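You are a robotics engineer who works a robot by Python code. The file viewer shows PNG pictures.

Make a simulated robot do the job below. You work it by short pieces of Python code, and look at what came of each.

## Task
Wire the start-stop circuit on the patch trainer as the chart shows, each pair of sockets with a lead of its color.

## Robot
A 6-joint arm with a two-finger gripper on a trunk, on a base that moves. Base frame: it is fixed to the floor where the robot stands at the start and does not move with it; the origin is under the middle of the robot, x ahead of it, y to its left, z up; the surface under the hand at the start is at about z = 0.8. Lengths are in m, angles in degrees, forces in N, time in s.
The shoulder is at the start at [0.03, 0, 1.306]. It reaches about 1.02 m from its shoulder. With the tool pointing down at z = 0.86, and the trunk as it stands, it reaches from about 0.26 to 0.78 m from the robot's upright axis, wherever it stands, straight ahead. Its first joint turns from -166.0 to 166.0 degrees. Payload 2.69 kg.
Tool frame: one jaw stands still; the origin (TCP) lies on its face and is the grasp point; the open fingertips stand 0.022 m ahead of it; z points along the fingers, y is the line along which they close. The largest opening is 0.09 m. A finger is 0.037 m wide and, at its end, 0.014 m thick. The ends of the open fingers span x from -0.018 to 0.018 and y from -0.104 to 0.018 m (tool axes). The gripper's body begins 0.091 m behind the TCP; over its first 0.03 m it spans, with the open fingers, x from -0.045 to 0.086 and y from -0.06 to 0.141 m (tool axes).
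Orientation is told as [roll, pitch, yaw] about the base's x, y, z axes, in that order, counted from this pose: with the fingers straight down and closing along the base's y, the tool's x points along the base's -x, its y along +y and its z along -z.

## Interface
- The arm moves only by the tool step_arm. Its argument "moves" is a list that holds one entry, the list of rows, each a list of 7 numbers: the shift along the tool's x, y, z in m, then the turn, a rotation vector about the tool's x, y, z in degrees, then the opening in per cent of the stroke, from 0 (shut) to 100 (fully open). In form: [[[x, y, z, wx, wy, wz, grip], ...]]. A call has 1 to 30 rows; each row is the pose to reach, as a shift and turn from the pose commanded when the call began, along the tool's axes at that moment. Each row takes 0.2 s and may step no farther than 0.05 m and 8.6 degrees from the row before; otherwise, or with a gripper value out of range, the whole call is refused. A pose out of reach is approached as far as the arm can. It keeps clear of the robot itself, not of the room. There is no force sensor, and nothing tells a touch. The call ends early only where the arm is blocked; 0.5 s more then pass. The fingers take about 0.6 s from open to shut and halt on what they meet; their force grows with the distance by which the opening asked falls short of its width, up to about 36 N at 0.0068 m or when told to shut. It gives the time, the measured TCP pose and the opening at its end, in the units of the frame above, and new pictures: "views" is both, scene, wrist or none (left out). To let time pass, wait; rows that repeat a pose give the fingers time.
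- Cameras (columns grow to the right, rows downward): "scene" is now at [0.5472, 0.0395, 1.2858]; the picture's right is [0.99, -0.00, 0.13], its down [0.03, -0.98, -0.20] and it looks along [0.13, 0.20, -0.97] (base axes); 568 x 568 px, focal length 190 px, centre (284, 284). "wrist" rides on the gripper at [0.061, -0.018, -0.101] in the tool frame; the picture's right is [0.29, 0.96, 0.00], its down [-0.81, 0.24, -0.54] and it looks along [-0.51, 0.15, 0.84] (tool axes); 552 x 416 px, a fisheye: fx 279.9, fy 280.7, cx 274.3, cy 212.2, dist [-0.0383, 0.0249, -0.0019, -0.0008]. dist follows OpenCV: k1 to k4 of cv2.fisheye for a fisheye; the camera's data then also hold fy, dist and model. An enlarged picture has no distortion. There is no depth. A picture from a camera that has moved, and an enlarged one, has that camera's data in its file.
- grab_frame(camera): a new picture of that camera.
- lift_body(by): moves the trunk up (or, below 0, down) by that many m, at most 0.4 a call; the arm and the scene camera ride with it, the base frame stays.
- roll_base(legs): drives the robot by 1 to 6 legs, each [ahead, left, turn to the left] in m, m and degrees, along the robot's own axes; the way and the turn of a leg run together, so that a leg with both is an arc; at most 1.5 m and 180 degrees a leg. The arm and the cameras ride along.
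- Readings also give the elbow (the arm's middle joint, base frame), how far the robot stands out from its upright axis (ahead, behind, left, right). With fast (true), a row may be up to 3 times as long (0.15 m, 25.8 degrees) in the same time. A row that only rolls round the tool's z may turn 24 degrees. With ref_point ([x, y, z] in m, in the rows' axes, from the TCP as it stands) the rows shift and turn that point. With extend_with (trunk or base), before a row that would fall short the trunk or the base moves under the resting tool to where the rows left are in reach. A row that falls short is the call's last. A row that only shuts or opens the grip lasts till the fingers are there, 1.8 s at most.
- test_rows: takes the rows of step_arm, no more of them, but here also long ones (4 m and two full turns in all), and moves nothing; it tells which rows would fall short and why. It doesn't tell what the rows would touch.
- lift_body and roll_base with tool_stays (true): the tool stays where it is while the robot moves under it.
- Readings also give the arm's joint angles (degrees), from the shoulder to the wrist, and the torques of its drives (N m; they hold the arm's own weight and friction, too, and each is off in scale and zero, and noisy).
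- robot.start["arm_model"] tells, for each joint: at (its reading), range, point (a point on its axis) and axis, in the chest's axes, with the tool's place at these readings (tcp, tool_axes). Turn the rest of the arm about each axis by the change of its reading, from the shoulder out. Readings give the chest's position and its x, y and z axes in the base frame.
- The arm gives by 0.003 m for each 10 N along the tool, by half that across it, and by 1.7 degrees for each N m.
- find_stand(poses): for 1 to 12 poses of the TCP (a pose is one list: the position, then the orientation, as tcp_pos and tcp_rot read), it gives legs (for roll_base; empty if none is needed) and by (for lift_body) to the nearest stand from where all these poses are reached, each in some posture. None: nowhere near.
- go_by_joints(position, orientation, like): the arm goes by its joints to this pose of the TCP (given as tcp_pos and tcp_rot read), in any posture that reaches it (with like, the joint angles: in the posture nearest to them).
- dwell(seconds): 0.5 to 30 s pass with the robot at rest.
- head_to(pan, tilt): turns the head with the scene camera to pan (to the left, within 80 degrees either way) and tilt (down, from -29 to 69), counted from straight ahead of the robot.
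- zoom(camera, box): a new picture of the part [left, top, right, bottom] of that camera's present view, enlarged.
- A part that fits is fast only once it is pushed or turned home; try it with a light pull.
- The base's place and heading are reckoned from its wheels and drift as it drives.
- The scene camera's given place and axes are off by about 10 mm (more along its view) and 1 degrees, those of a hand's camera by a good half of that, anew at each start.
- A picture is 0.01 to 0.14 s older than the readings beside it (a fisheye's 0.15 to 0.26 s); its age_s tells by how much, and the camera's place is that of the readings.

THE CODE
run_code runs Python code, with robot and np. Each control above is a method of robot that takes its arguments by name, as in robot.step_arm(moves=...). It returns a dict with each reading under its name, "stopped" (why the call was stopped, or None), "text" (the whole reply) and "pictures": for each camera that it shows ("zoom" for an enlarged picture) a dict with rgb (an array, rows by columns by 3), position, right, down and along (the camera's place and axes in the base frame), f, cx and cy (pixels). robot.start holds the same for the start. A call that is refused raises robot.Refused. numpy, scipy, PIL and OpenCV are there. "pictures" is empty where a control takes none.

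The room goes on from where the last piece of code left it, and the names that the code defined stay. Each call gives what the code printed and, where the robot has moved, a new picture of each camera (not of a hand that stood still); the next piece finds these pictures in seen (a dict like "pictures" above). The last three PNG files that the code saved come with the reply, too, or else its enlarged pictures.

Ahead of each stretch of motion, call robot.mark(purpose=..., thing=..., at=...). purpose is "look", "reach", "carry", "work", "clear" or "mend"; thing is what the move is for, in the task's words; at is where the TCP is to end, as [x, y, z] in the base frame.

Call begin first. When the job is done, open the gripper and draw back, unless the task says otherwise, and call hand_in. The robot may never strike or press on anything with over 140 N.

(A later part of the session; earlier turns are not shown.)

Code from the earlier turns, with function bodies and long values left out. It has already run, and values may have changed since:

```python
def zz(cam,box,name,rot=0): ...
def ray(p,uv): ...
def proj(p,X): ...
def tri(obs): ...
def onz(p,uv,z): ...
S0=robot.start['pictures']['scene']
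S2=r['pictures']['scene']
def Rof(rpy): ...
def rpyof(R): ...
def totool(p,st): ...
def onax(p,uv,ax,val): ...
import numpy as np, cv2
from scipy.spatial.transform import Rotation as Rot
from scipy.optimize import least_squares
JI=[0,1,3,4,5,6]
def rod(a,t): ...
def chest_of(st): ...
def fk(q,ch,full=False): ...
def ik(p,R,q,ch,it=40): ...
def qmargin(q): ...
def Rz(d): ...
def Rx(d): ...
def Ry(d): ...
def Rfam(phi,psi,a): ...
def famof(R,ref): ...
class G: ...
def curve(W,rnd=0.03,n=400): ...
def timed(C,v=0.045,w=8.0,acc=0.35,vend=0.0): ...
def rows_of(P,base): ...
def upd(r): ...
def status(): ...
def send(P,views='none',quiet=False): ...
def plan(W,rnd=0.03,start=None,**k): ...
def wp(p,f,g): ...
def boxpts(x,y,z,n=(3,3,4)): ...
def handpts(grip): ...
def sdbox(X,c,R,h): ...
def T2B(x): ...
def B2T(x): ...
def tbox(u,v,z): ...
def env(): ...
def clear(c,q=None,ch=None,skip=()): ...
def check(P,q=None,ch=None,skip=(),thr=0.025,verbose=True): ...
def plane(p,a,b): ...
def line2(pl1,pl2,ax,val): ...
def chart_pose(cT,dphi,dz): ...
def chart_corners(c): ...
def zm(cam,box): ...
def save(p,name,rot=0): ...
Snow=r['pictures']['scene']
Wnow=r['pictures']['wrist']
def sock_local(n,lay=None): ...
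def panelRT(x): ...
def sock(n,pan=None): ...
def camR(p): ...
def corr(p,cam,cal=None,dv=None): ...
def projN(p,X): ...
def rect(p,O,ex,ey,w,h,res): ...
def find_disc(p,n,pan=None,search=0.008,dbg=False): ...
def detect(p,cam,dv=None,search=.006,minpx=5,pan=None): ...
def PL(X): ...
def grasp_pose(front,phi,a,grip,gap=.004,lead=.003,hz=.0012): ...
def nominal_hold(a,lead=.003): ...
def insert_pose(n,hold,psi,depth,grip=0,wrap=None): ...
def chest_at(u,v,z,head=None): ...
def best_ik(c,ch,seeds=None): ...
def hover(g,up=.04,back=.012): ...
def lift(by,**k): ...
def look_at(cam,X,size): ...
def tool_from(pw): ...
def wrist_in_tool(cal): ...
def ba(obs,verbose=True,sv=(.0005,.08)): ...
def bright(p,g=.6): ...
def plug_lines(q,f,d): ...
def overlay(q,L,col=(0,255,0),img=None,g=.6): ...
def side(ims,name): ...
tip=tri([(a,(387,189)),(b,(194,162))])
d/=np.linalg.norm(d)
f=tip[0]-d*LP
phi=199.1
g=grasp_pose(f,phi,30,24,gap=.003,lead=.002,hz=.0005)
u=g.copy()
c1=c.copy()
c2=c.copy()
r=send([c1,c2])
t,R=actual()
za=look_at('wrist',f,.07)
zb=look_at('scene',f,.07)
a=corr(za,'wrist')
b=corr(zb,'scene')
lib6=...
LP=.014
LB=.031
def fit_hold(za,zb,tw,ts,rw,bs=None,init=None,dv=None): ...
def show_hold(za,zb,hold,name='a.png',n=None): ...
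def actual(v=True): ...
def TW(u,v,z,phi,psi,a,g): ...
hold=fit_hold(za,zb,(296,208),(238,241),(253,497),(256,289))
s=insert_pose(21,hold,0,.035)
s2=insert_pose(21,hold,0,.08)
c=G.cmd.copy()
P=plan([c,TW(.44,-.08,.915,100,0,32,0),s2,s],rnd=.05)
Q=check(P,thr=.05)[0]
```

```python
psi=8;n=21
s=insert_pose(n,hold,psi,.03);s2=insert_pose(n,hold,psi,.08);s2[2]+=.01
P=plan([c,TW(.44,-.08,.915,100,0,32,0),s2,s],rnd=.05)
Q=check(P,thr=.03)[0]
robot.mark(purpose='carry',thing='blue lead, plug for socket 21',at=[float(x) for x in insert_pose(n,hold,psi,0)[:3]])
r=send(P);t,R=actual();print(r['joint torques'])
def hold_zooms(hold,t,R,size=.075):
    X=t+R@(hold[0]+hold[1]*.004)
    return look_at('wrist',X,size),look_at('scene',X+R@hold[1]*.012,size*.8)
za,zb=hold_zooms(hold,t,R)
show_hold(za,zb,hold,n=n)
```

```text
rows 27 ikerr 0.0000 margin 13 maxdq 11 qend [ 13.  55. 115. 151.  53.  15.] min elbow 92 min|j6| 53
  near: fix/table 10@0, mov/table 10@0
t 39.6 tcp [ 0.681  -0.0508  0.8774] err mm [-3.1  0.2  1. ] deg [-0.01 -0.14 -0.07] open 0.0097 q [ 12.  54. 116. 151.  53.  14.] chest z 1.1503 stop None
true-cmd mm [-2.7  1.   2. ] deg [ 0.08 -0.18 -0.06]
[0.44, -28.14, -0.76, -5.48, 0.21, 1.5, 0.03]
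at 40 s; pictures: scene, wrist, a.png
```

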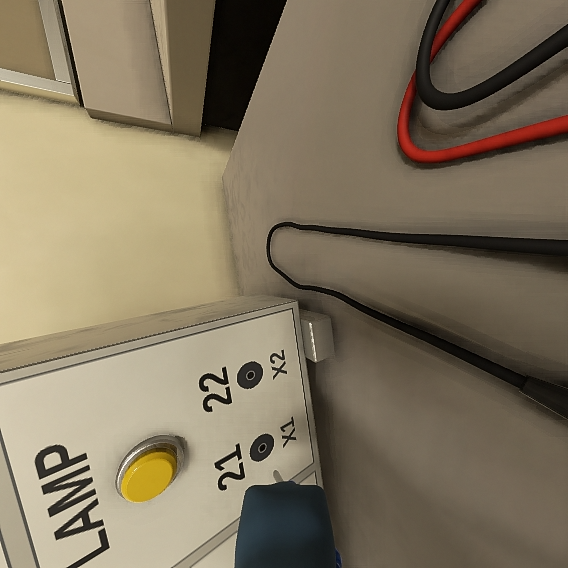

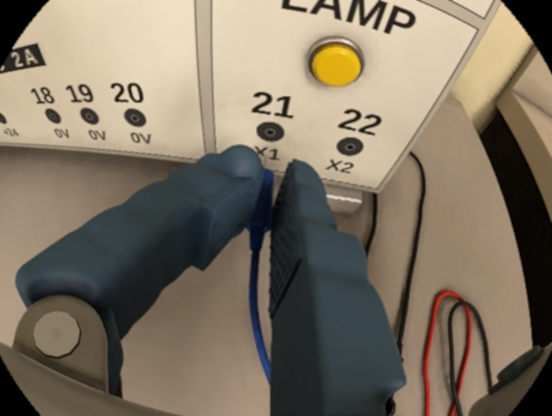

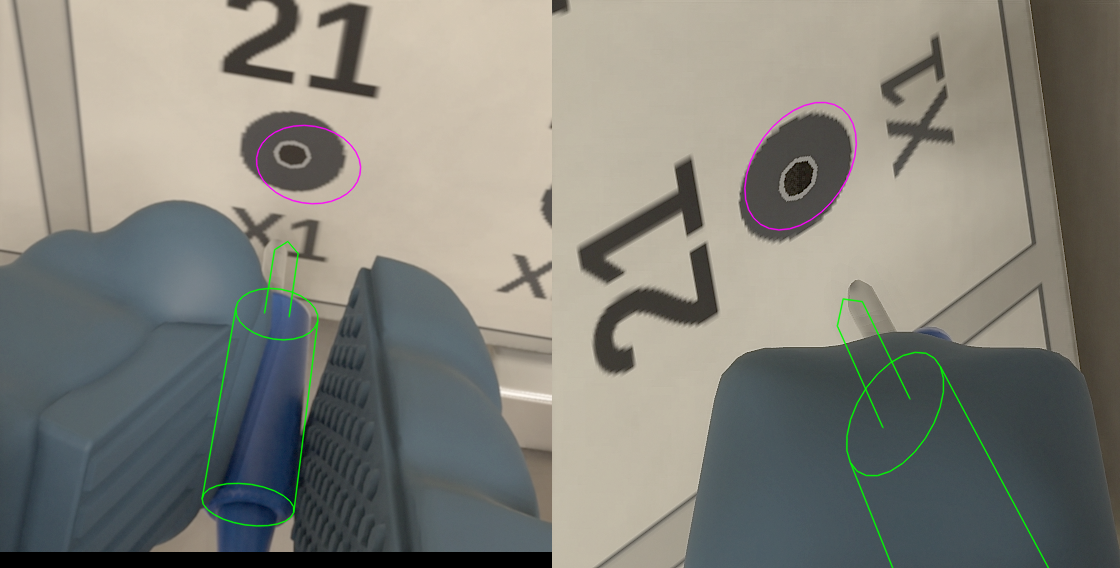

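```python
lib7=r'''
def anchored(z,cam,n,search=.007,uv=None):
    "camera shifted so that socket n falls where it is seen"
    q=corr(z,cam)
    if uv is None:
        f=find_disc(q,n,search=search)
        if f is None: print('no disc in',cam);return q
        uv=f['uv'];print(cam,'disc off mm',np.round(f['off']*1000,1),'inl',f['inl'],end='; ')
    o,d=ray(q,uv);v=sock(n)-o;q['position']=o+(v-d*(v@d));return q
def fit_local(a,b,tw,ts,rw=None,bs=None,d0=None):
    F0=tri([(a,tw),(b,ts)])[0];d0=panelRT(G.pan)[0][:,0] if d0 is None else d0
    e1=np.cross([0,0,1.],d0);e1/=np.linalg.norm(e1);e2=np.cross(d0,e1)
    def un(x):
        d=d0+x[3]*e1+x[4]*e2;return x[:3],d/np.linalg.norm(d)
    def res(x):
        T,d=un(x);o=[projN(a,T)[0]-tw,projN(b,T)[0]-ts,x[3:]*(15 if rw is not None else 1000)]
        if rw is not None: o.append((projN(a,T-d*(LP+LB))[0]-rw)*.6)
        if bs is not None:
            A,B=projN(b,np.array([T,T-d*LP]));m=np.array([-(B-A)[1],(B-A)[0]]);o.append([(np.array(bs)-A)@m/np.linalg.norm(m)])
        return np.concatenate(o)
    r=least_squares(res,np.r_[F0,0,0],x_scale='jac');T,d=un(r.x)
    print('res',np.round(r.fun,1));return T,d
def report(T,d,n):
    Rp,_=panelRT(G.pan);e=Rp.T@(T-sock(n));dd=Rp.T@d
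    print('tip: depth %.1f left %.1f up %.1f mm; axis left %.1f up %.1f deg'%(*(e*1000),np.degrees(dd[1]),np.degrees(dd[2])))
def aligned(T,d,n,tipdepth,turn=True):
    "command that puts the pin on the socket's axis, its tip tipdepth inside (below 0: before) the panel"
    Rp,_=panelRT(G.pan);nrm=Rp[:,0];ax=np.cross(d,nrm);dR=Rot.from_rotvec(ax*(1 if turn else 0)).as_matrix()
    tcp=G.cmd[:3]+G.off
    p=sock(n)+nrm*tipdepth+dR@(tcp-T)-G.off
    return wp(p,famof(dR@Rfam(*G.cmd[3:6]),G.cmd[3:6]),G.cmd[6])
def show_local(a,b,T,d,n,name='a.png'):
    Rp,_=panelRT(G.pan);tt=np.linspace(0,2*np.pi,33)[:,None];ims=[]
    for q in(a,b):
        im=np.ascontiguousarray(bright(q,.75))
        if T is not None: im=overlay(q,plug_lines(q,T-d*LP,d),img=im)
        ims.append(overlay(q,[sock(n)+G.rdisc*(np.cos(tt)*Rp[:,1]+np.sin(tt)*Rp[:,2])],(255,0,255),im))
    side(ims,name)
def crop(p,c,h=60,s=4,norm=True):
    x0=int(c[0])-h;y0=int(c[1])-h;im=np.pad(p['rgb'],((h,h),(h,h),(0,0)))[y0+h:y0+3*h,x0+h:x0+3*h].astype(np.float32)
    if norm: lo,hi=np.percentile(im,[1,99.5]);im=np.clip((im-lo)/(hi-lo),0,1)**.8*255
    im=cv2.resize(im.astype(np.uint8),None,fx=s,fy=s,interpolation=cv2.INTER_CUBIC)
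    for x in range(-(-x0//20)*20,x0+2*h,20):
        X=int((x-x0+.5)*s);cv2.line(im,(X,0),(X,8),(255,255,0),1);cv2.putText(im,str(x),(X-12,20),0,.38,(255,255,0),1)
    for y in range(-(-y0//20)*20,y0+2*h,20):
        Y=int((y-y0+.5)*s);cv2.line(im,(0,Y),(8,Y),(255,255,0),1);cv2.putText(im,str(y),(10,Y+4),0,.38,(255,255,0),1)
    return im
'''
open('/workdir/lib7.py','w').write(lib7);exec(lib7)
a=anchored(za,'wrist',n);b=anchored(zb,'scene',n)
side([crop(za,(280,275)),crop(zb,(320,305))],'a.png')
zs_=look_at('scene',(sock(21)+sock(22))/2,.1);zw1=look_at('wrist',(sock(21)+sock(22))/2,.1);zw2=look_at('wrist',sock(19),.14)
for c_,p_ in(('scene',zs_),('wrist',zw1),('wrist',zw2)):
    d_=detect(p_,c_);print(list(d_));G.obs.append((c_,11,0,p_,d_))
ba(G.obs,sv=(.0009,.1));print(G.dv[('scene',11)],G.dv[('wrist',11)])
```

```text
wrist disc off mm [-2.8 -2.2] inl 72; scene disc off mm [-1.2 -0.9] inl 72; [21, 22]
[21, 22]
[17, 18, 19, 20]
rms 0.26593884507052423 lay [1.0001 0.142 ] pan [ 0.7004  0.1764  0.8631 11.0267  0.03    0.0166]
scene [ 0.0002  0.0052 -0.0008  0.4101 -0.1851  0.0911] sd [0.0006 0.0005 0.0009 0.0606 0.0664 0.11  ]
wrist [-0.0034  0.     -0.0004 -0.0081  0.0316  0.047 ] sd [0.0003 0.0007 0.0009 0.1125 0.0835 0.1026] [ 0.0602 -0.0213 -0.1009]
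view noise 0.43672516414507934 0.026397926699261283
[-0.      0.0001 -0.0001  0.0102  0.0035 -0.0022] [ 0.0002 -0.0018 -0.0004 -0.0515 -0.0016  0.1015]
at 40 s; pictures: a.png
```

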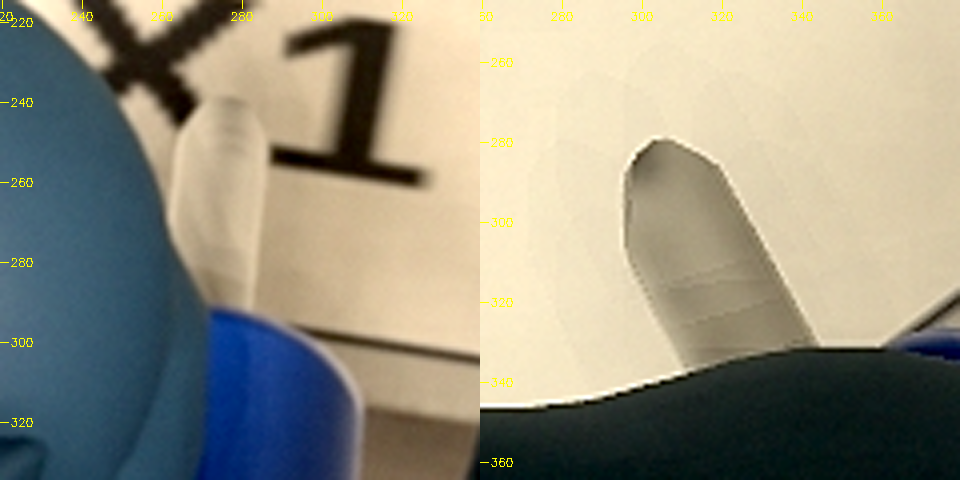

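```python
a=anchored(za,'wrist',n);b=anchored(zb,'scene',n)
T,d=fit_local(a,b,(276,242),(302,285),(249,504),(328,334));report(T,d,n)
show_local(a,b,T,d,n,'b.png')
c=aligned(T,d,n,-.003);print(c-G.cmd)
t0,R0_=actual();holdT=(R0_.T@(T-t0),R0_.T@d)
P=plan([c],v=.008);r=send(P);t,R=actual()
T1=t+R@holdT[0];d1=R@holdT[1]
za=look_at('wrist',T1-d1*.012,.07);zb=look_at('scene',T1,.05)
a=anchored(za,'wrist',n);b=anchored(zb,'scene',n)
Rp=panelRT(G.pan)[0];Te=sock(n)-Rp[:,0]*.003
show_local(a,b,Te,Rp[:,0],n)
side([crop(za,projN(a,Te)[0]),crop(zb,projN(b,Te)[0])],'c.png');print(projN(a,Te),projN(b,Te))
```

```text
wrist disc off mm [-1.7 -0.4] inl 72; scene disc off mm [0. 0.] inl 72; res [ 1.3 -1.7  1.5  0.7  0.6  0.1 -0.  -0.1  0.1]
tip: depth -18.1 left 0.2 up -0.7 mm; axis left 2.2 up 0.5 deg
[ 0.0144  0.0043  0.001  -2.2308 -0.0246  0.4664  0.    ]
true-cmd mm [-2.7  1.   2. ] deg [ 0.08 -0.18 -0.06]
t 40.9 tcp [ 0.6964 -0.0454  0.8781] err mm [-2.   1.3  0.6] deg [-0.2   0.04  0.29] open 0.0097 q [ 11.  54. 114. 155.  51.  14.] chest z 1.1503 stop None
true-cmd mm [-3.2  0.9  1.7] deg [-0.22  0.01  0.2 ]
wrist disc off mm [-3.  -1.3] inl 48; scene disc off mm [0.2 0.1] inl 53; [[266.8538 207.1447]] [[277.4917 280.1408]]
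at 41 s; pictures: scene, wrist, b.png, a.png, c.png
```

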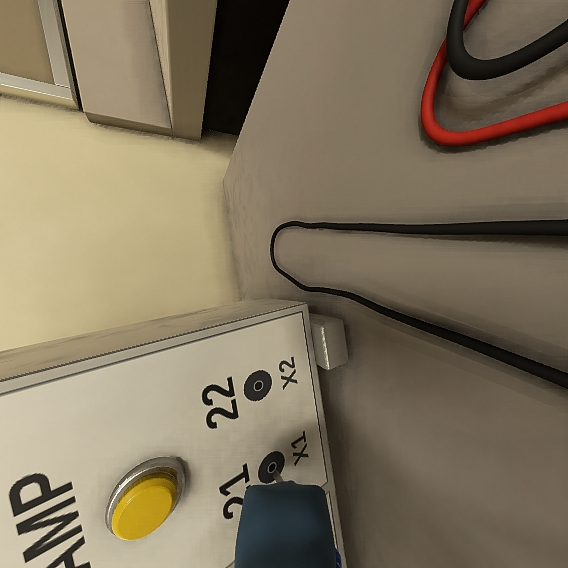

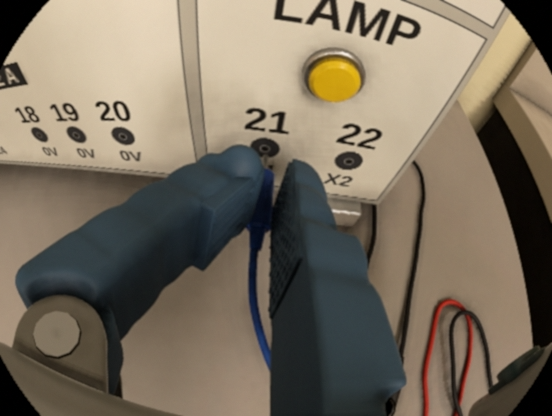

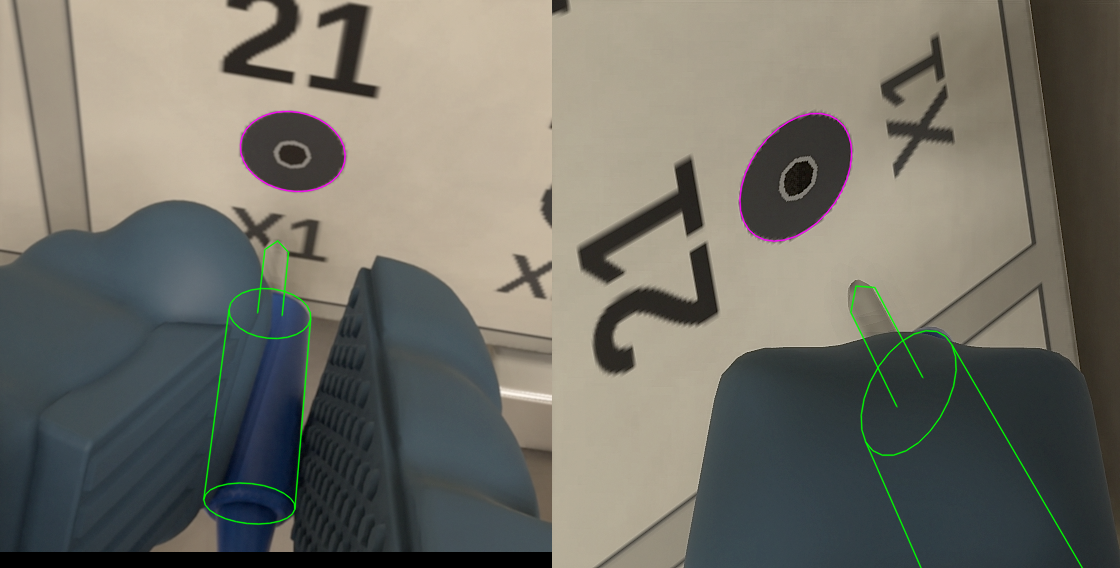

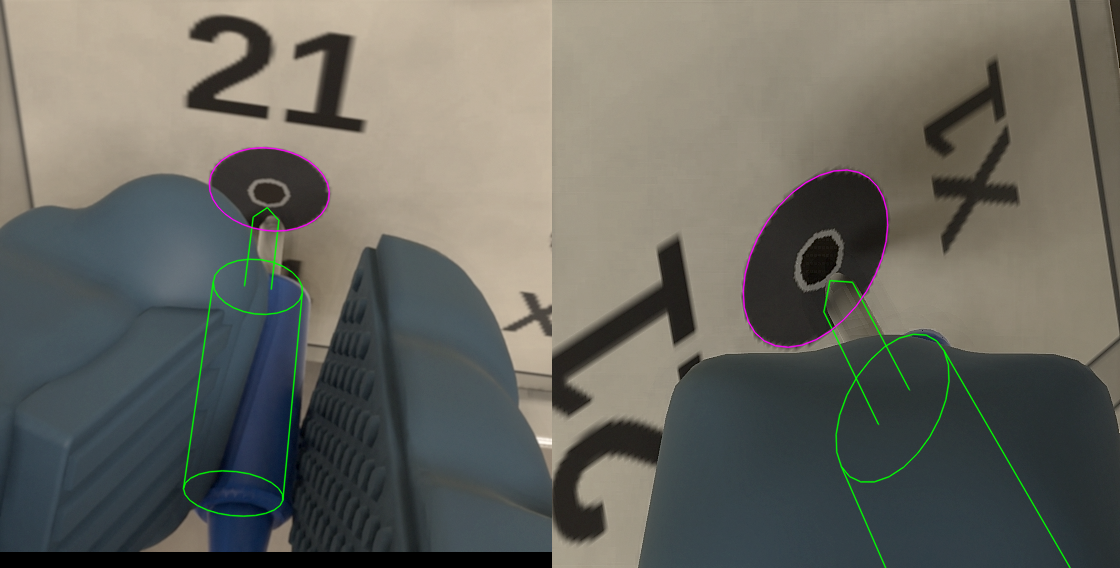

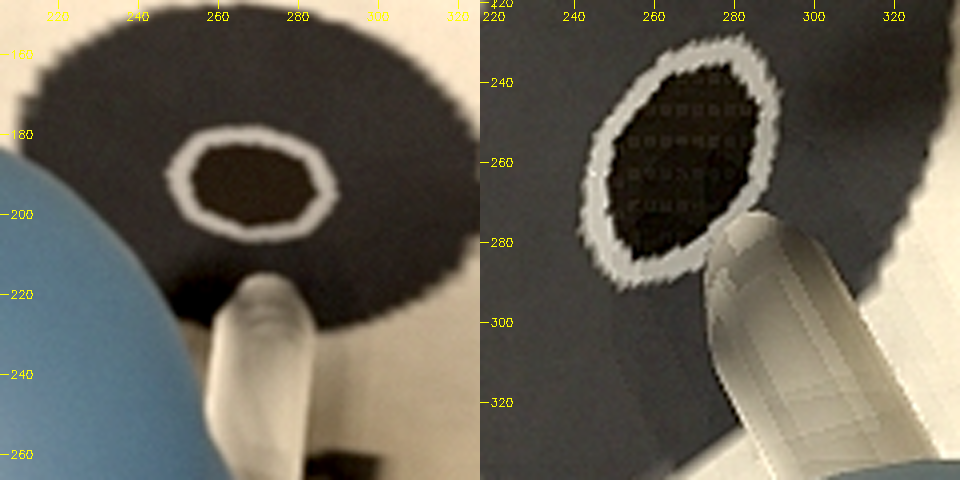

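```python
T,d=fit_local(a,b,(272,218),(281,278),(241,510),(312,333));report(T,d,n)
show_local(a,b,T,d,n,'b.png')
# lead of the barrel over the fingertip corner
hl=(R.T@(T-d*LP-(t+a['position']-corr(za,'wrist')['position'])),R.T@d);print(hl,hl[0]@hl[1]-np.array([.018,0,.022])@hl[1])
```

```text
res [ 1.8 -2.1  1.6  1.   0.   0.4  0.  -0.4  0.5]
tip: depth -4.2 left -1.1 up -0.2 mm; axis left 0.1 up 1.6 deg
(array([-0.0012, -0.0086,  0.0341]), array([ 0.4998, -0.0723,  0.8631])) 0.0014700621134892643
at 41 s; pictures: b.png
```

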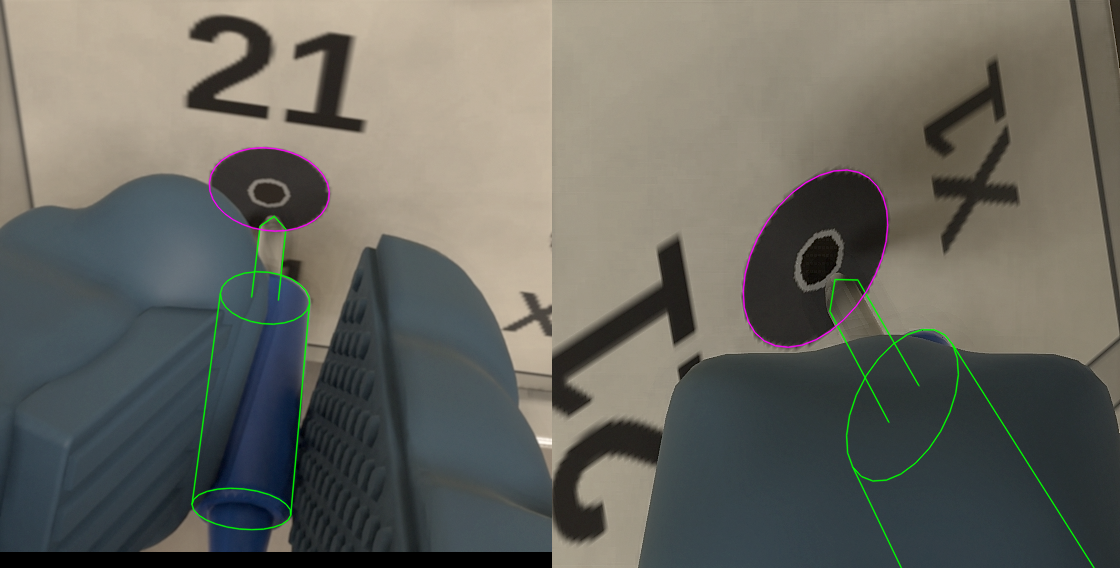

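```python
robot.mark(purpose='work',thing='blue plug into socket 21',at=[float(x) for x in aligned(T,d,n,LP)[:3]])
d_=d+(Rp[:,0]-d)*.4;d_/=np.linalg.norm(d_)
cs=[aligned(T,d_,n,x) for x in(-.003,-.001,.002,.005,.007)]
G.home=aligned(T,d_,n,LP)
r=send(cs);t,R=actual();print(r['joint torques'])
def ins_look(n,depth,name='a.png'):
    Rp=panelRT(G.pan)[0];Te=sock(n)+Rp[:,0]*depth
    za=look_at('wrist',Te-Rp[:,0]*.018,.07);zb=look_at('scene',sock(n),.05)
    a=anchored(za,'wrist',n);b=anchored(zb,'scene',n);print()
    show_local(a,b,Te,Rp[:,0],n,name);return za,zb,a,b
za,zb,a,b=ins_look(n,.007)
```

```text
t 42.2 tcp [ 0.7062 -0.0425  0.8795] err mm [-3.3  0.8  1.1] deg [-0.   0.1  0. ] open 0.0094 q [ 10.  54. 112. 155.  48.  16.] chest z 1.1503 stop None
true-cmd mm [-3.1  1.1 -0.2] deg [0.12 0.13 0.06]
[-0.45, -30.56, -0.45, -8.25, 0.13, 1.86, 0.01]
wrist disc off mm [-2.9 -2.4] inl 33; scene disc off mm [0.1 0. ] inl 34;
at 42 s; pictures: scene, wrist, a.png
```

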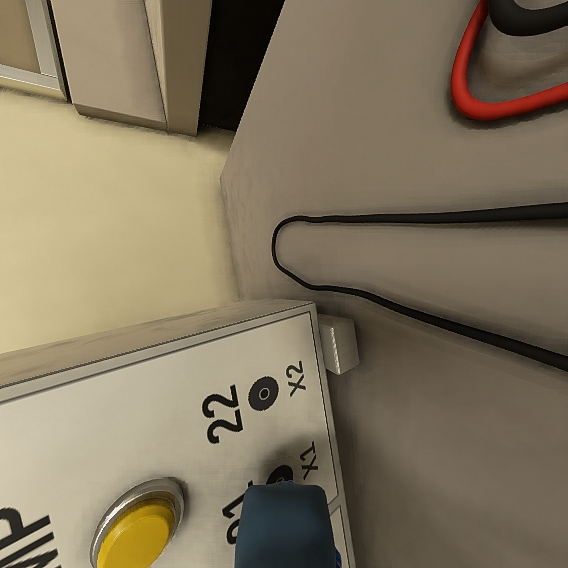

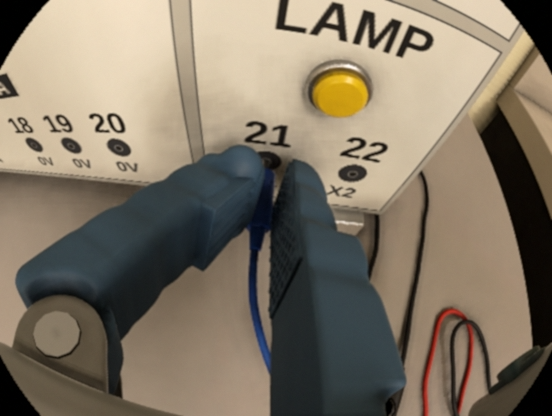

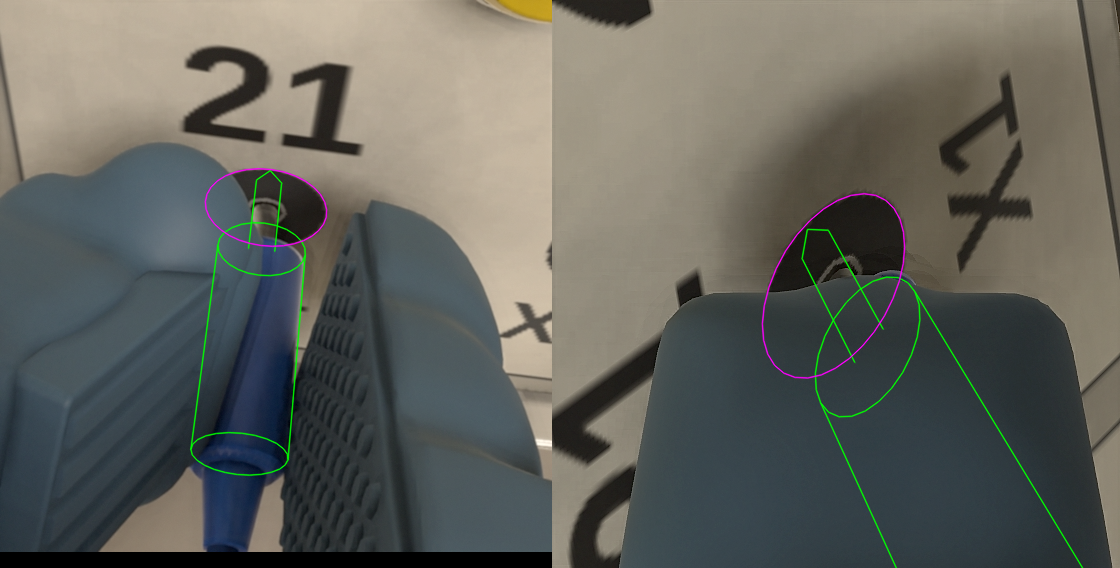

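```python
nrm=Rp[:,0]
def along(c,x,g=None):
    c=c.copy();c[:3]+=panelRT(G.pan)[0][:,0]*x
    if g is not None:c[6]=g
    return c
def spos(p): return (corr(p,'scene')['position']-sock(22))@panelRT(G.pan)[0]*1000
print(spos(zb))
r=send([along(G.home,x) for x in(-.004,-.001,.0015,.003,.003)]);t,R=actual();print(r['joint torques'])
za,zb,a,b=ins_look(n,LP);print(spos(zb))
```

```text
[-93.5929 -59.8363  30.0098]
t 43.3 tcp [ 0.7137 -0.0413  0.8796] err mm [-5.6  0.1  1.2] deg [0.18 0.28 0.36] open 0.0094 q [ 10.  55. 111. 154.  47.  16.] chest z 1.1486 stop None
true-cmd mm [-7.1 -0.8  0.9] deg [0.1  0.38 0.08]
[-1.07, -31.34, -0.79, -11.09, 0.41, 2.41, 0.02]
no disc in wrist
no disc in scene

[-86.6167 -60.08    30.4269]
at 43 s; pictures: scene, wrist, a.png
```

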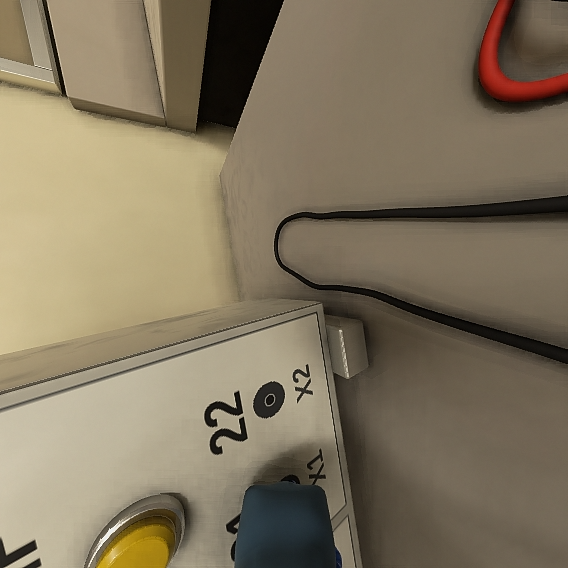

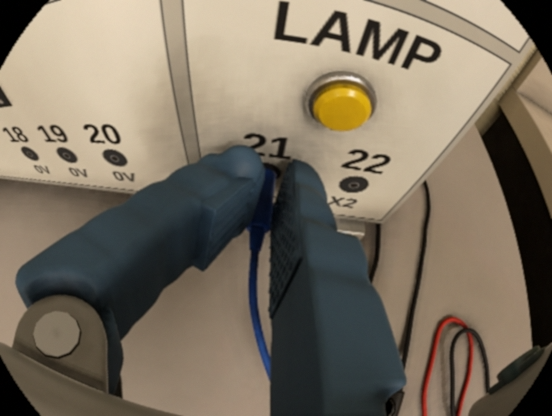

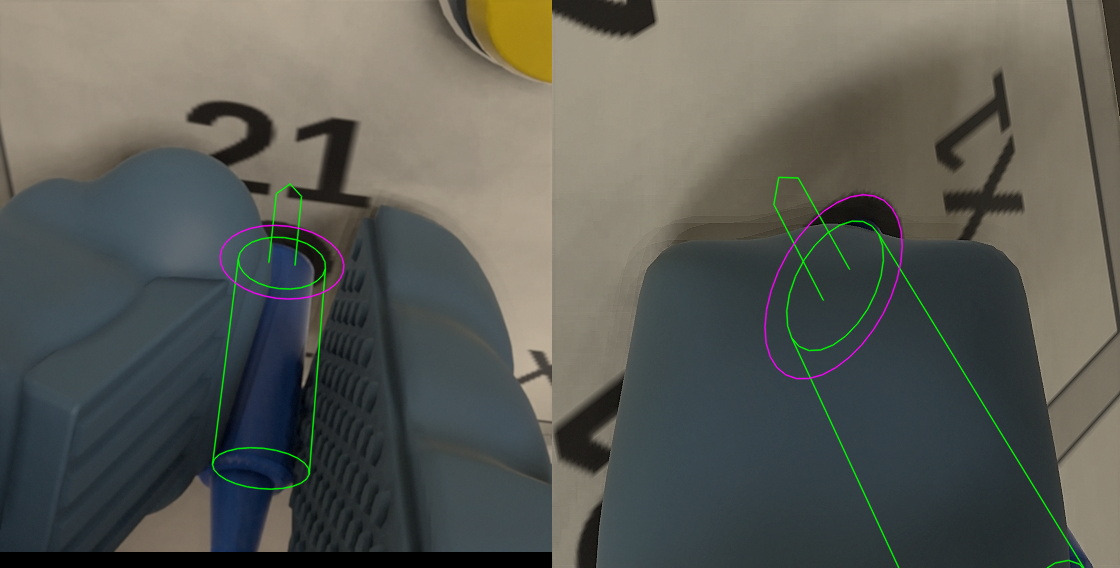

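```python
def force(tau0):
    "force on the tool from the change of the drive torques (arm joints only)"
    p,R,P,A=fk(G.q,G.ch,True);J=np.array([np.cross(A[i],p-P[i]) for i in JI]);dt=(np.array(G.st['joint torques'])-tau0)[JI]
    w=np.array([1,1,1,2,2,0.])
    return np.linalg.lstsq(J*w[:,None],dt*w,rcond=None)[0]@panelRT(G.pan)[0]
tau0=np.array([0.44,-28.6,-0.76,-5.7,0.21,1.5,0.03]);print(force(tau0))
r=send([along(G.home,x) for x in(.005,.007,.007)]);t,R=actual();print(force(tau0))
def seat_look(n,ref,name='a.png'):
    Rp=panelRT(G.pan)[0];Te=sock(n)+Rp[:,0]*LP
    za=look_at('wrist',sock(n)-Rp[:,0]*.006,.04);zb=look_at('scene',sock(n),.04)
    zr=look_at('wrist',sock(ref),.04);q=anchored(zr,'wrist',ref);print()
    a=corr(za,'wrist');a['position']=q['position'];b=corr(zb,'scene')
    show_local(a,b,Te,Rp[:,0],n,name);print('scene cam',np.round(spos(zb),2));return za,zb,a,b
za,zb,a,b=seat_look(n,22)
```

```text
[12.3753 -0.9448 -1.0967]
t 44.0 tcp [ 0.7138 -0.0413  0.8797] err mm [-9.5 -0.6  1.3] deg [0.17 0.68 0.27] open 0.0094 q [ 10.  55. 110. 154.  46.  17.] chest z 1.1499 stop None
true-cmd mm [-10.6  -1.1   1.4] deg [0.1  0.66 0.29]
[24.0399 -2.3728 -4.1789]
wrist disc off mm [-2.   0.6] inl 72; 
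scene cam [-86.42 -60.12  30.73]
at 44 s; pictures: scene, wrist, a.png
```

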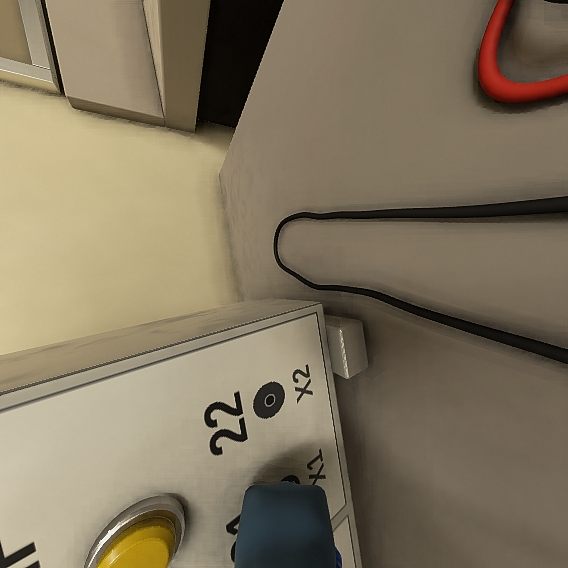

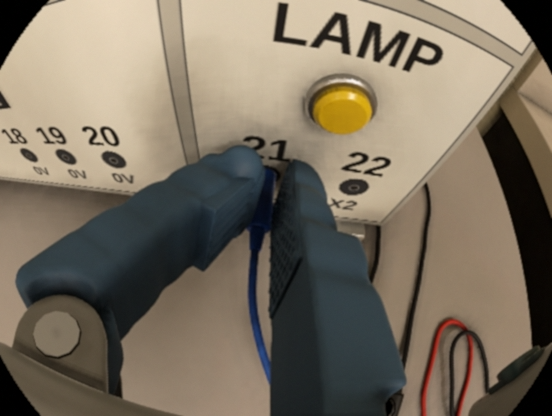

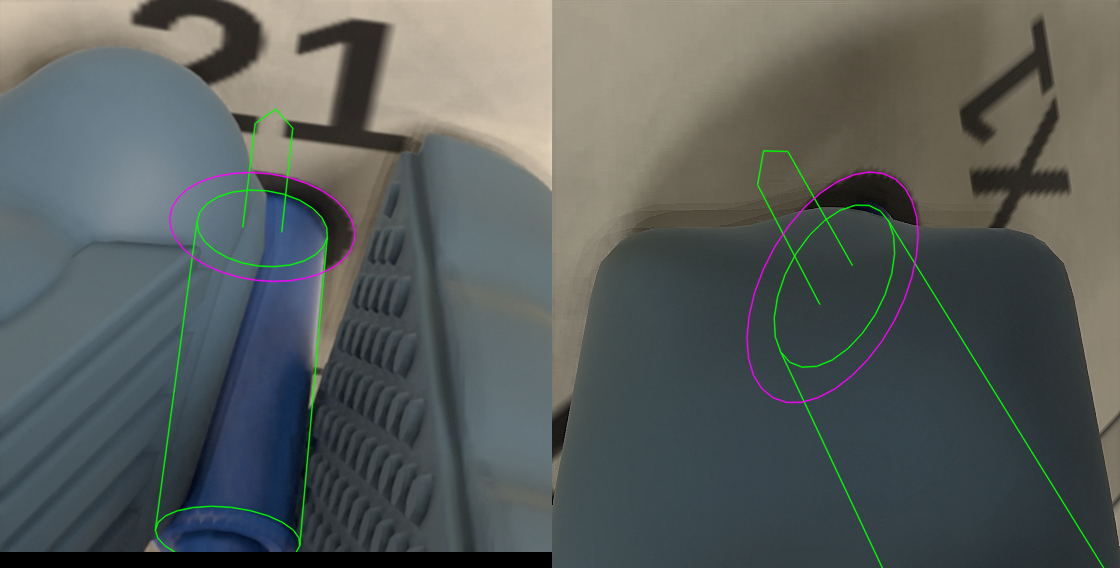

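```python
r=send([along(G.home,x) for x in(.003,-.001,-.003,-.003)]);t,R=actual();print(force(tau0))
za,zb,a,b=seat_look(n,22)
```

```text
t 44.9 tcp [ 0.7134 -0.0412  0.8797] err mm [-0.   1.4  1.3] deg [ 0.16 -0.33  0.05] open 0.0094 q [ 10.  55. 111. 155.  48.  16.] chest z 1.1513 stop None
true-cmd mm [-1.3  1.3  1.4] deg [ 0.06 -0.28  0.03]
[-0.4486  0.6341 -1.8049]
wrist disc off mm [-2.1  0.7] inl 72; 
scene cam [-87.17 -59.76  30.11]
at 45 s; pictures: scene, wrist, a.png
```

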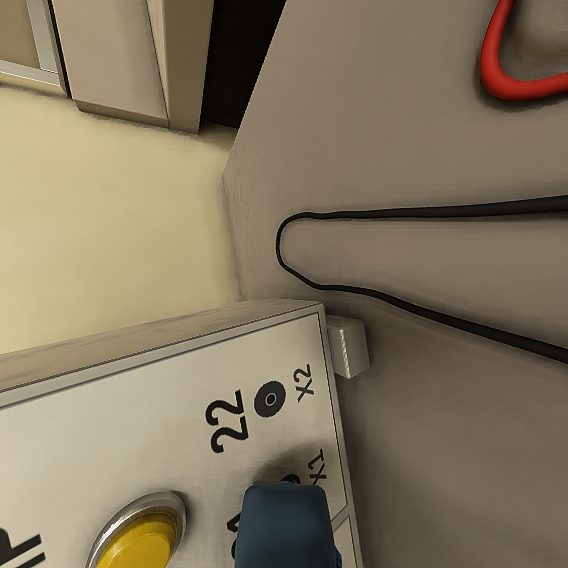

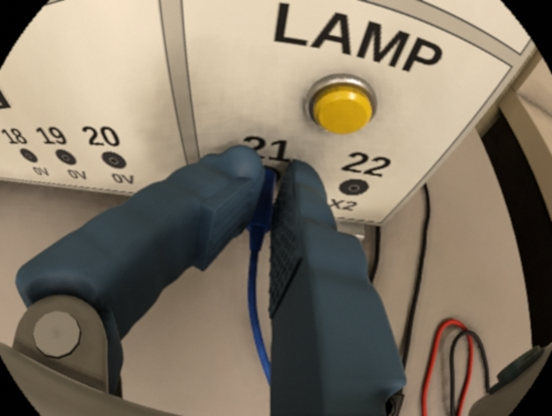

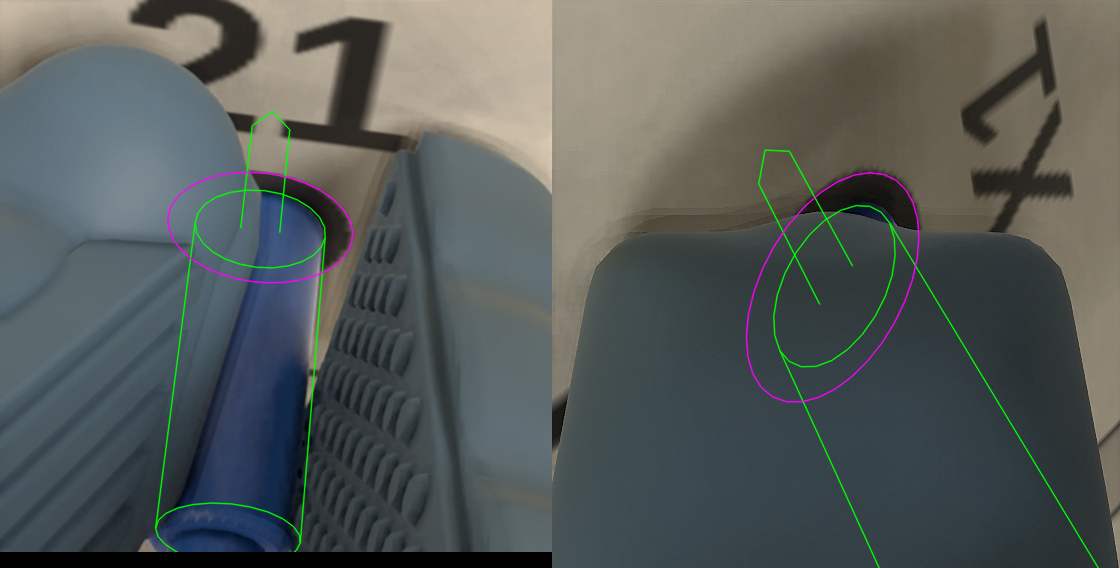

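```python
r=send([along(G.home,x) for x in(-.0047,-.0047)]);t,R=actual();print(force(tau0))
za,zb,a,b=seat_look(n,22)
```

```text
t 45.4 tcp [ 0.7134 -0.0412  0.8797] err mm [1.6 1.7 1.3] deg [ 0.05 -0.31 -0.03] open 0.0094 q [ 10.  55. 111. 155.  48.  16.] chest z 1.1513 stop None
true-cmd mm [0.3 1.6 1.4] deg [ 0.07 -0.38  0.07]
[-5.8671  0.2576  0.1739]
wrist disc off mm [-2.2  0.7] inl 72; 
scene cam [-87.17 -59.76  30.  ]
at 45 s; pictures: scene, wrist, a.png
```

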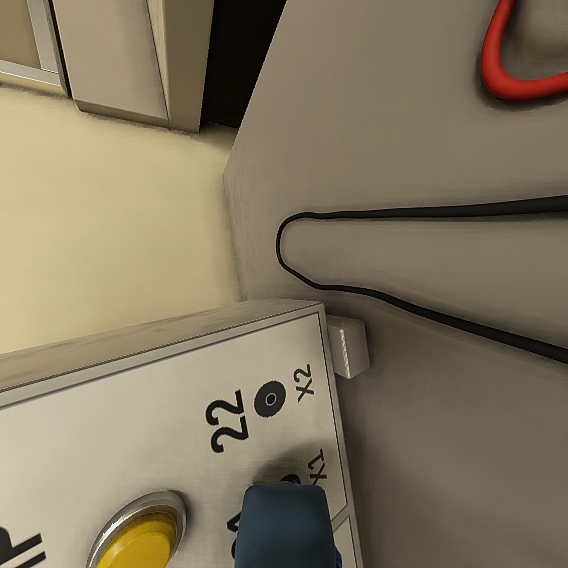

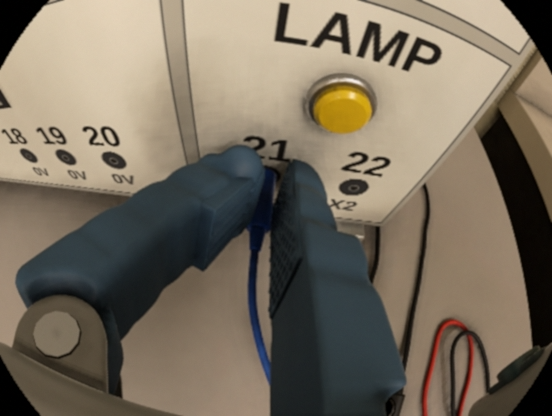

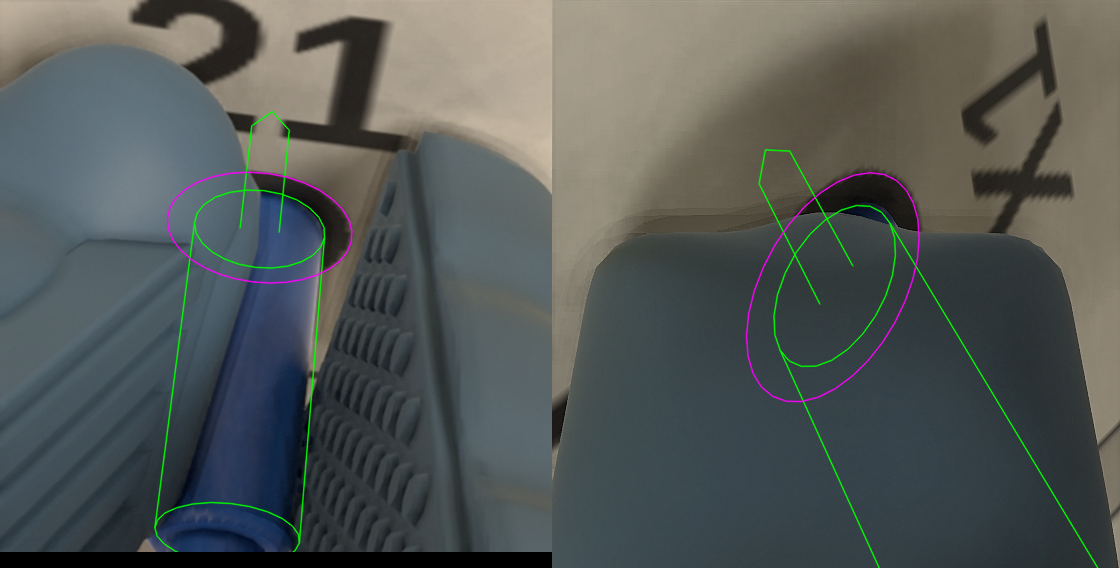

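```python
def release(c0,back=.05,up=.045,g=22):
    c0=c0.copy();R=Rfam(*c0[3:6]);n_=panelRT(G.pan)[0][:,0];upv=R[:,0]-n_*(R[:,0]@n_);upv/=np.linalg.norm(upv)
    c1=c0.copy();c1[6]=g;c2=c1.copy();c2[:3]+=R[:,1]*.003
    c3=c2.copy();c3[:3]+=-n_*back+upv*up
    return np.vstack([[c0,c1,c2],plan([c3],start=c2,v=.03)])
P=release(along(G.home,-.003))
robot.mark(purpose='clear',thing='blue plug in socket 21',at=[float(x) for x in P[-1][:3]])
r=send(P);t,R=actual()
def seated(n,name='a.png',size=.075):
    Rp=panelRT(G.pan)[0];Te=sock(n)+Rp[:,0]*LP;X=sock(n)-Rp[:,0]*.015
    za=look_at('wrist',X,size);zb=look_at('scene',X,size)
    a=anchored(za,'wrist',n,search=.005);b=anchored(zb,'scene',n,search=.003);print()
    show_local(a,b,Te,Rp[:,0],n,name);return za,zb,a,b
za,zb,a,b=seated(21)
G.done={21:'blue'}
```

```text
t 47.6 tcp [ 0.6649 -0.0621  0.923 ] err mm [-1.4  0.9  0.7] deg [0.16 0.18 0.06] open 0.0192 q [ 14.  46. 121. 151.  49.  16.] chest z 1.15 stop None
true-cmd mm [-3.5  0.2  1.8] deg [0.29 0.09 0.05]
wrist disc off mm [-2.  2.] inl 39; scene disc off mm [0.2 0.2] inl 39;
at 48 s; pictures: scene, wrist, a.png
```

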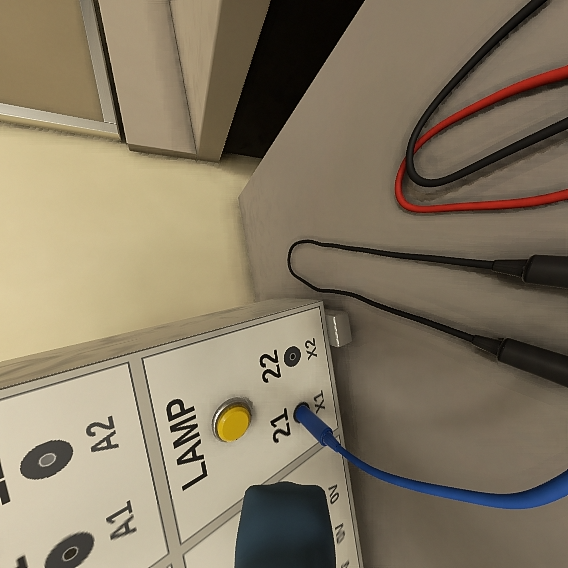

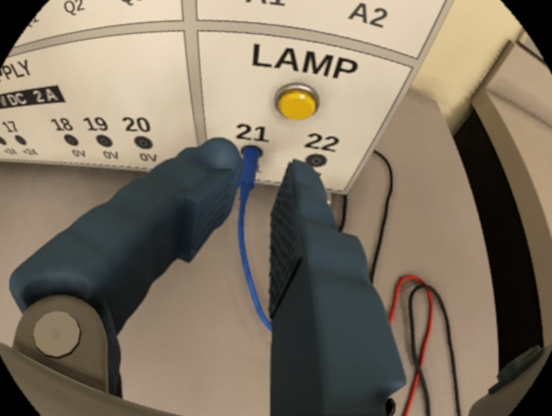

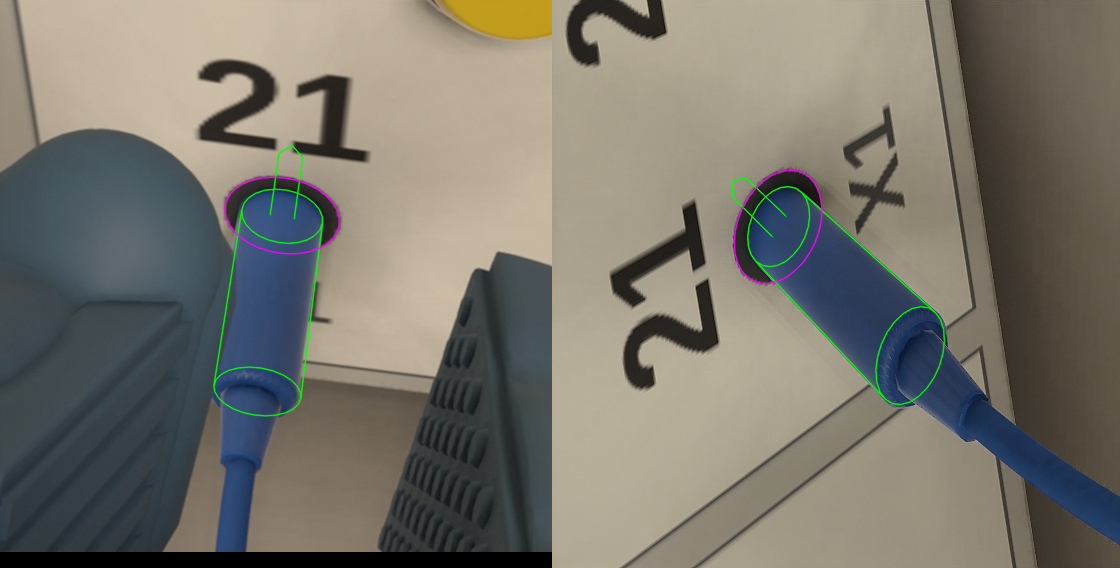

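```python
Sn=G.fr['scene'] if 'scene' in G.fr else None
# tool pose from the head camera, whose readings are the steadier ones
Ss=[totool(p,s) for c,p,s in G.views if c=='scene' and abs(s['head pan, tilt'][1]-3)<.5]
for m in Ss[::2]: print(m['position'],m['along'])
print(totool(zb,G.st)['position'],totool(zb,G.st)['along'])
print('desk',B2T(tri([(corr(S0,'scene'),(490,503)),(corr(S2,'scene'),(472,281))])[0]),B2T(tri([(corr(Snow,'scene'),(273,122)),(corr(Wnow,'wrist'),(466,171))])[0]))
G.extra={'p21':((G.up-.06,G.up),(B2T(sock(21))[1]-.007,B2T(sock(21))[1]+.007),(.855,.87))}
g=grasp_pose(T2B([.414,-.378,.806]),195+G.th,30,24,gap=.003,lead=.002,hz=-.0033);h=hover(g,up=.04)
P=plan([TW(.5,-.2,.93,50,4,30,24),TW(.42,-.28,.92,120,0,32,24),h],rnd=.06)
Q=check(P,thr=.05)[0];print(np.round(Q[::4][:,JI]));check([g],q=Q[-1],thr=.05);
```

```text
[ 0.0008  0.1091 -0.0563] [ 0.0009 -0.0526  0.9986]
[ 0.0008  0.1091 -0.0563] [ 0.0009 -0.0526  0.9986]
[ 0.0004  0.1093 -0.0557] [ 0.0013 -0.0542  0.9985]
[-0.0001  0.1094 -0.0572] [-0.0023 -0.0524  0.9986]
[-0.0001  0.1094 -0.0572] [-0.0023 -0.0524  0.9986]
[-0.0001  0.1094 -0.058 ] [ 0.0005 -0.0544  0.9986]
desk [ 0.9473 -0.5179  0.8665] [0.4341 0.0412 1.0782]
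rows 28 ikerr 0.0000 margin 7 maxdq 13 qend [ 15.  74.  61. -35.  96. -27.] min elbow 55 min|j6| 49
  near: rear/side 14@16, rear/panel 18@27, fore/side 19@16, fore/panel 23@27, fix/p21 31@0, mov/p21 32@0, fix/table 37@27, mov/table 37@27, head/panel 38@22, head/p21 46@25
[[ 15.  47. 120. 147.  49.  17.]
 [ 29.  47. 118. 101.  56.  24.]
 [ 36.  51. 105.  63.  69.  29.]
 [ 35.  58.  86.  37.  86.  26.]
 [ 31.  65.  71.  16. 100.  13.]
 [ 24.  73.  58.  -5. 108.  -5.]
 [ 17.  75.  57. -26. 103. -22.]]
rows 1 ikerr 0.0000 margin 22 maxdq 4 qend [ 15.  78.  61. -35.  93. -26.] min elbow 61 min|j6| 93
  near: fix/table -3@0, mov/table -3@0, head/table 17@0, rear/panel 29@0, body/table 30@0, fore/panel 34@0, head/p21 41@0, rear/table 43@0
at 48 s; pictures: none, as the robot has not moved
```

```python
def env():
    E={'table':tbox((.31,.96),(-.46,.925),(.7,G.zt)),'panel':tbox((G.up,G.up+.105),G.pv,(.8,G.ptop)),'wall':tbox((.96,1.2),(-2,2),(0,3)),
       'side':tbox((.45,1.0),(-1.0,-.51),(0,.92))}
    if G.chart is not None:
        c,az=G.chart;Rc=Rz(G.th+az)@Ry(31)
        E['chart']=(T2B(c)-Rc[:,2]*.149,Rc,np.array([.004,.215,.149]))
    for n in G.done:
        s=B2T(sock(n));E['p%d'%n]=tbox((G.up-.06,G.up),(s[1]-.007,s[1]+.007),(s[2]-.007,s[2]+.007))
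    return E
def hover(g,up=.04,back=.0):
    h=g.copy();h[:3]+=np.array([0,0,up])-Rz(g[3])[:,0]*back;return h
F=T2B([.414,-.378,.806]);ph=195+G.th;A=33
g=grasp_pose(F,ph,A,24,gap=.003,lead=.002,hz=-.003);h=hover(g,up=.04)
P=plan([TW(.5,-.2,.93,55,4,36,24),TW(.42,-.29,.92,125,0,44,24),h],rnd=.06)
Q,_,me,mm=check(P,thr=.05);assert me<1e-3 and mm>8
robot.mark(purpose='reach',thing='black lead, first plug',at=[float(x) for x in g[:3]])
r=send(P);t,R=actual()
def table_look(F,ph,name='a.png',size=.085):
    d=Rz(ph)[:,0];X=F-d*.012
    za=look_at('wrist',X,size);zb=look_at('scene',X,size)
    a=corr(za,'wrist');b=corr(zb,'scene')
    side([overlay(q,[plug_lines(q,F,d)[k] for k in(0,1)],g=.5) for q in(a,b)],name);return za,zb,a,b
za,zb,a,b=table_look(F,ph)
```

```text
rows 28 ikerr 0.0000 margin 17 maxdq 13 qend [ 16.  71.  67. -34.  91. -27.] min elbow 63 min|j6| 49
  near: fix/p21 31@0, mov/p21 32@0, rear/panel 35@27, fix/table 37@27, mov/table 37@27, fore/panel 40@27
t 54.1 tcp [ 0.4989 -0.2696  0.8649] err mm [-2.9  1.1  0.8] deg [ 0.16  0.3  -0.02] open 0.0207 q [ 16.  70.  69. -34.  90. -26.] chest z 1.1488 stop None
true-cmd mm [-3.4 -0.3  2.1] deg [ 0.08  0.25 -0.05]
at 54 s; pictures: scene, wrist, a.png
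```

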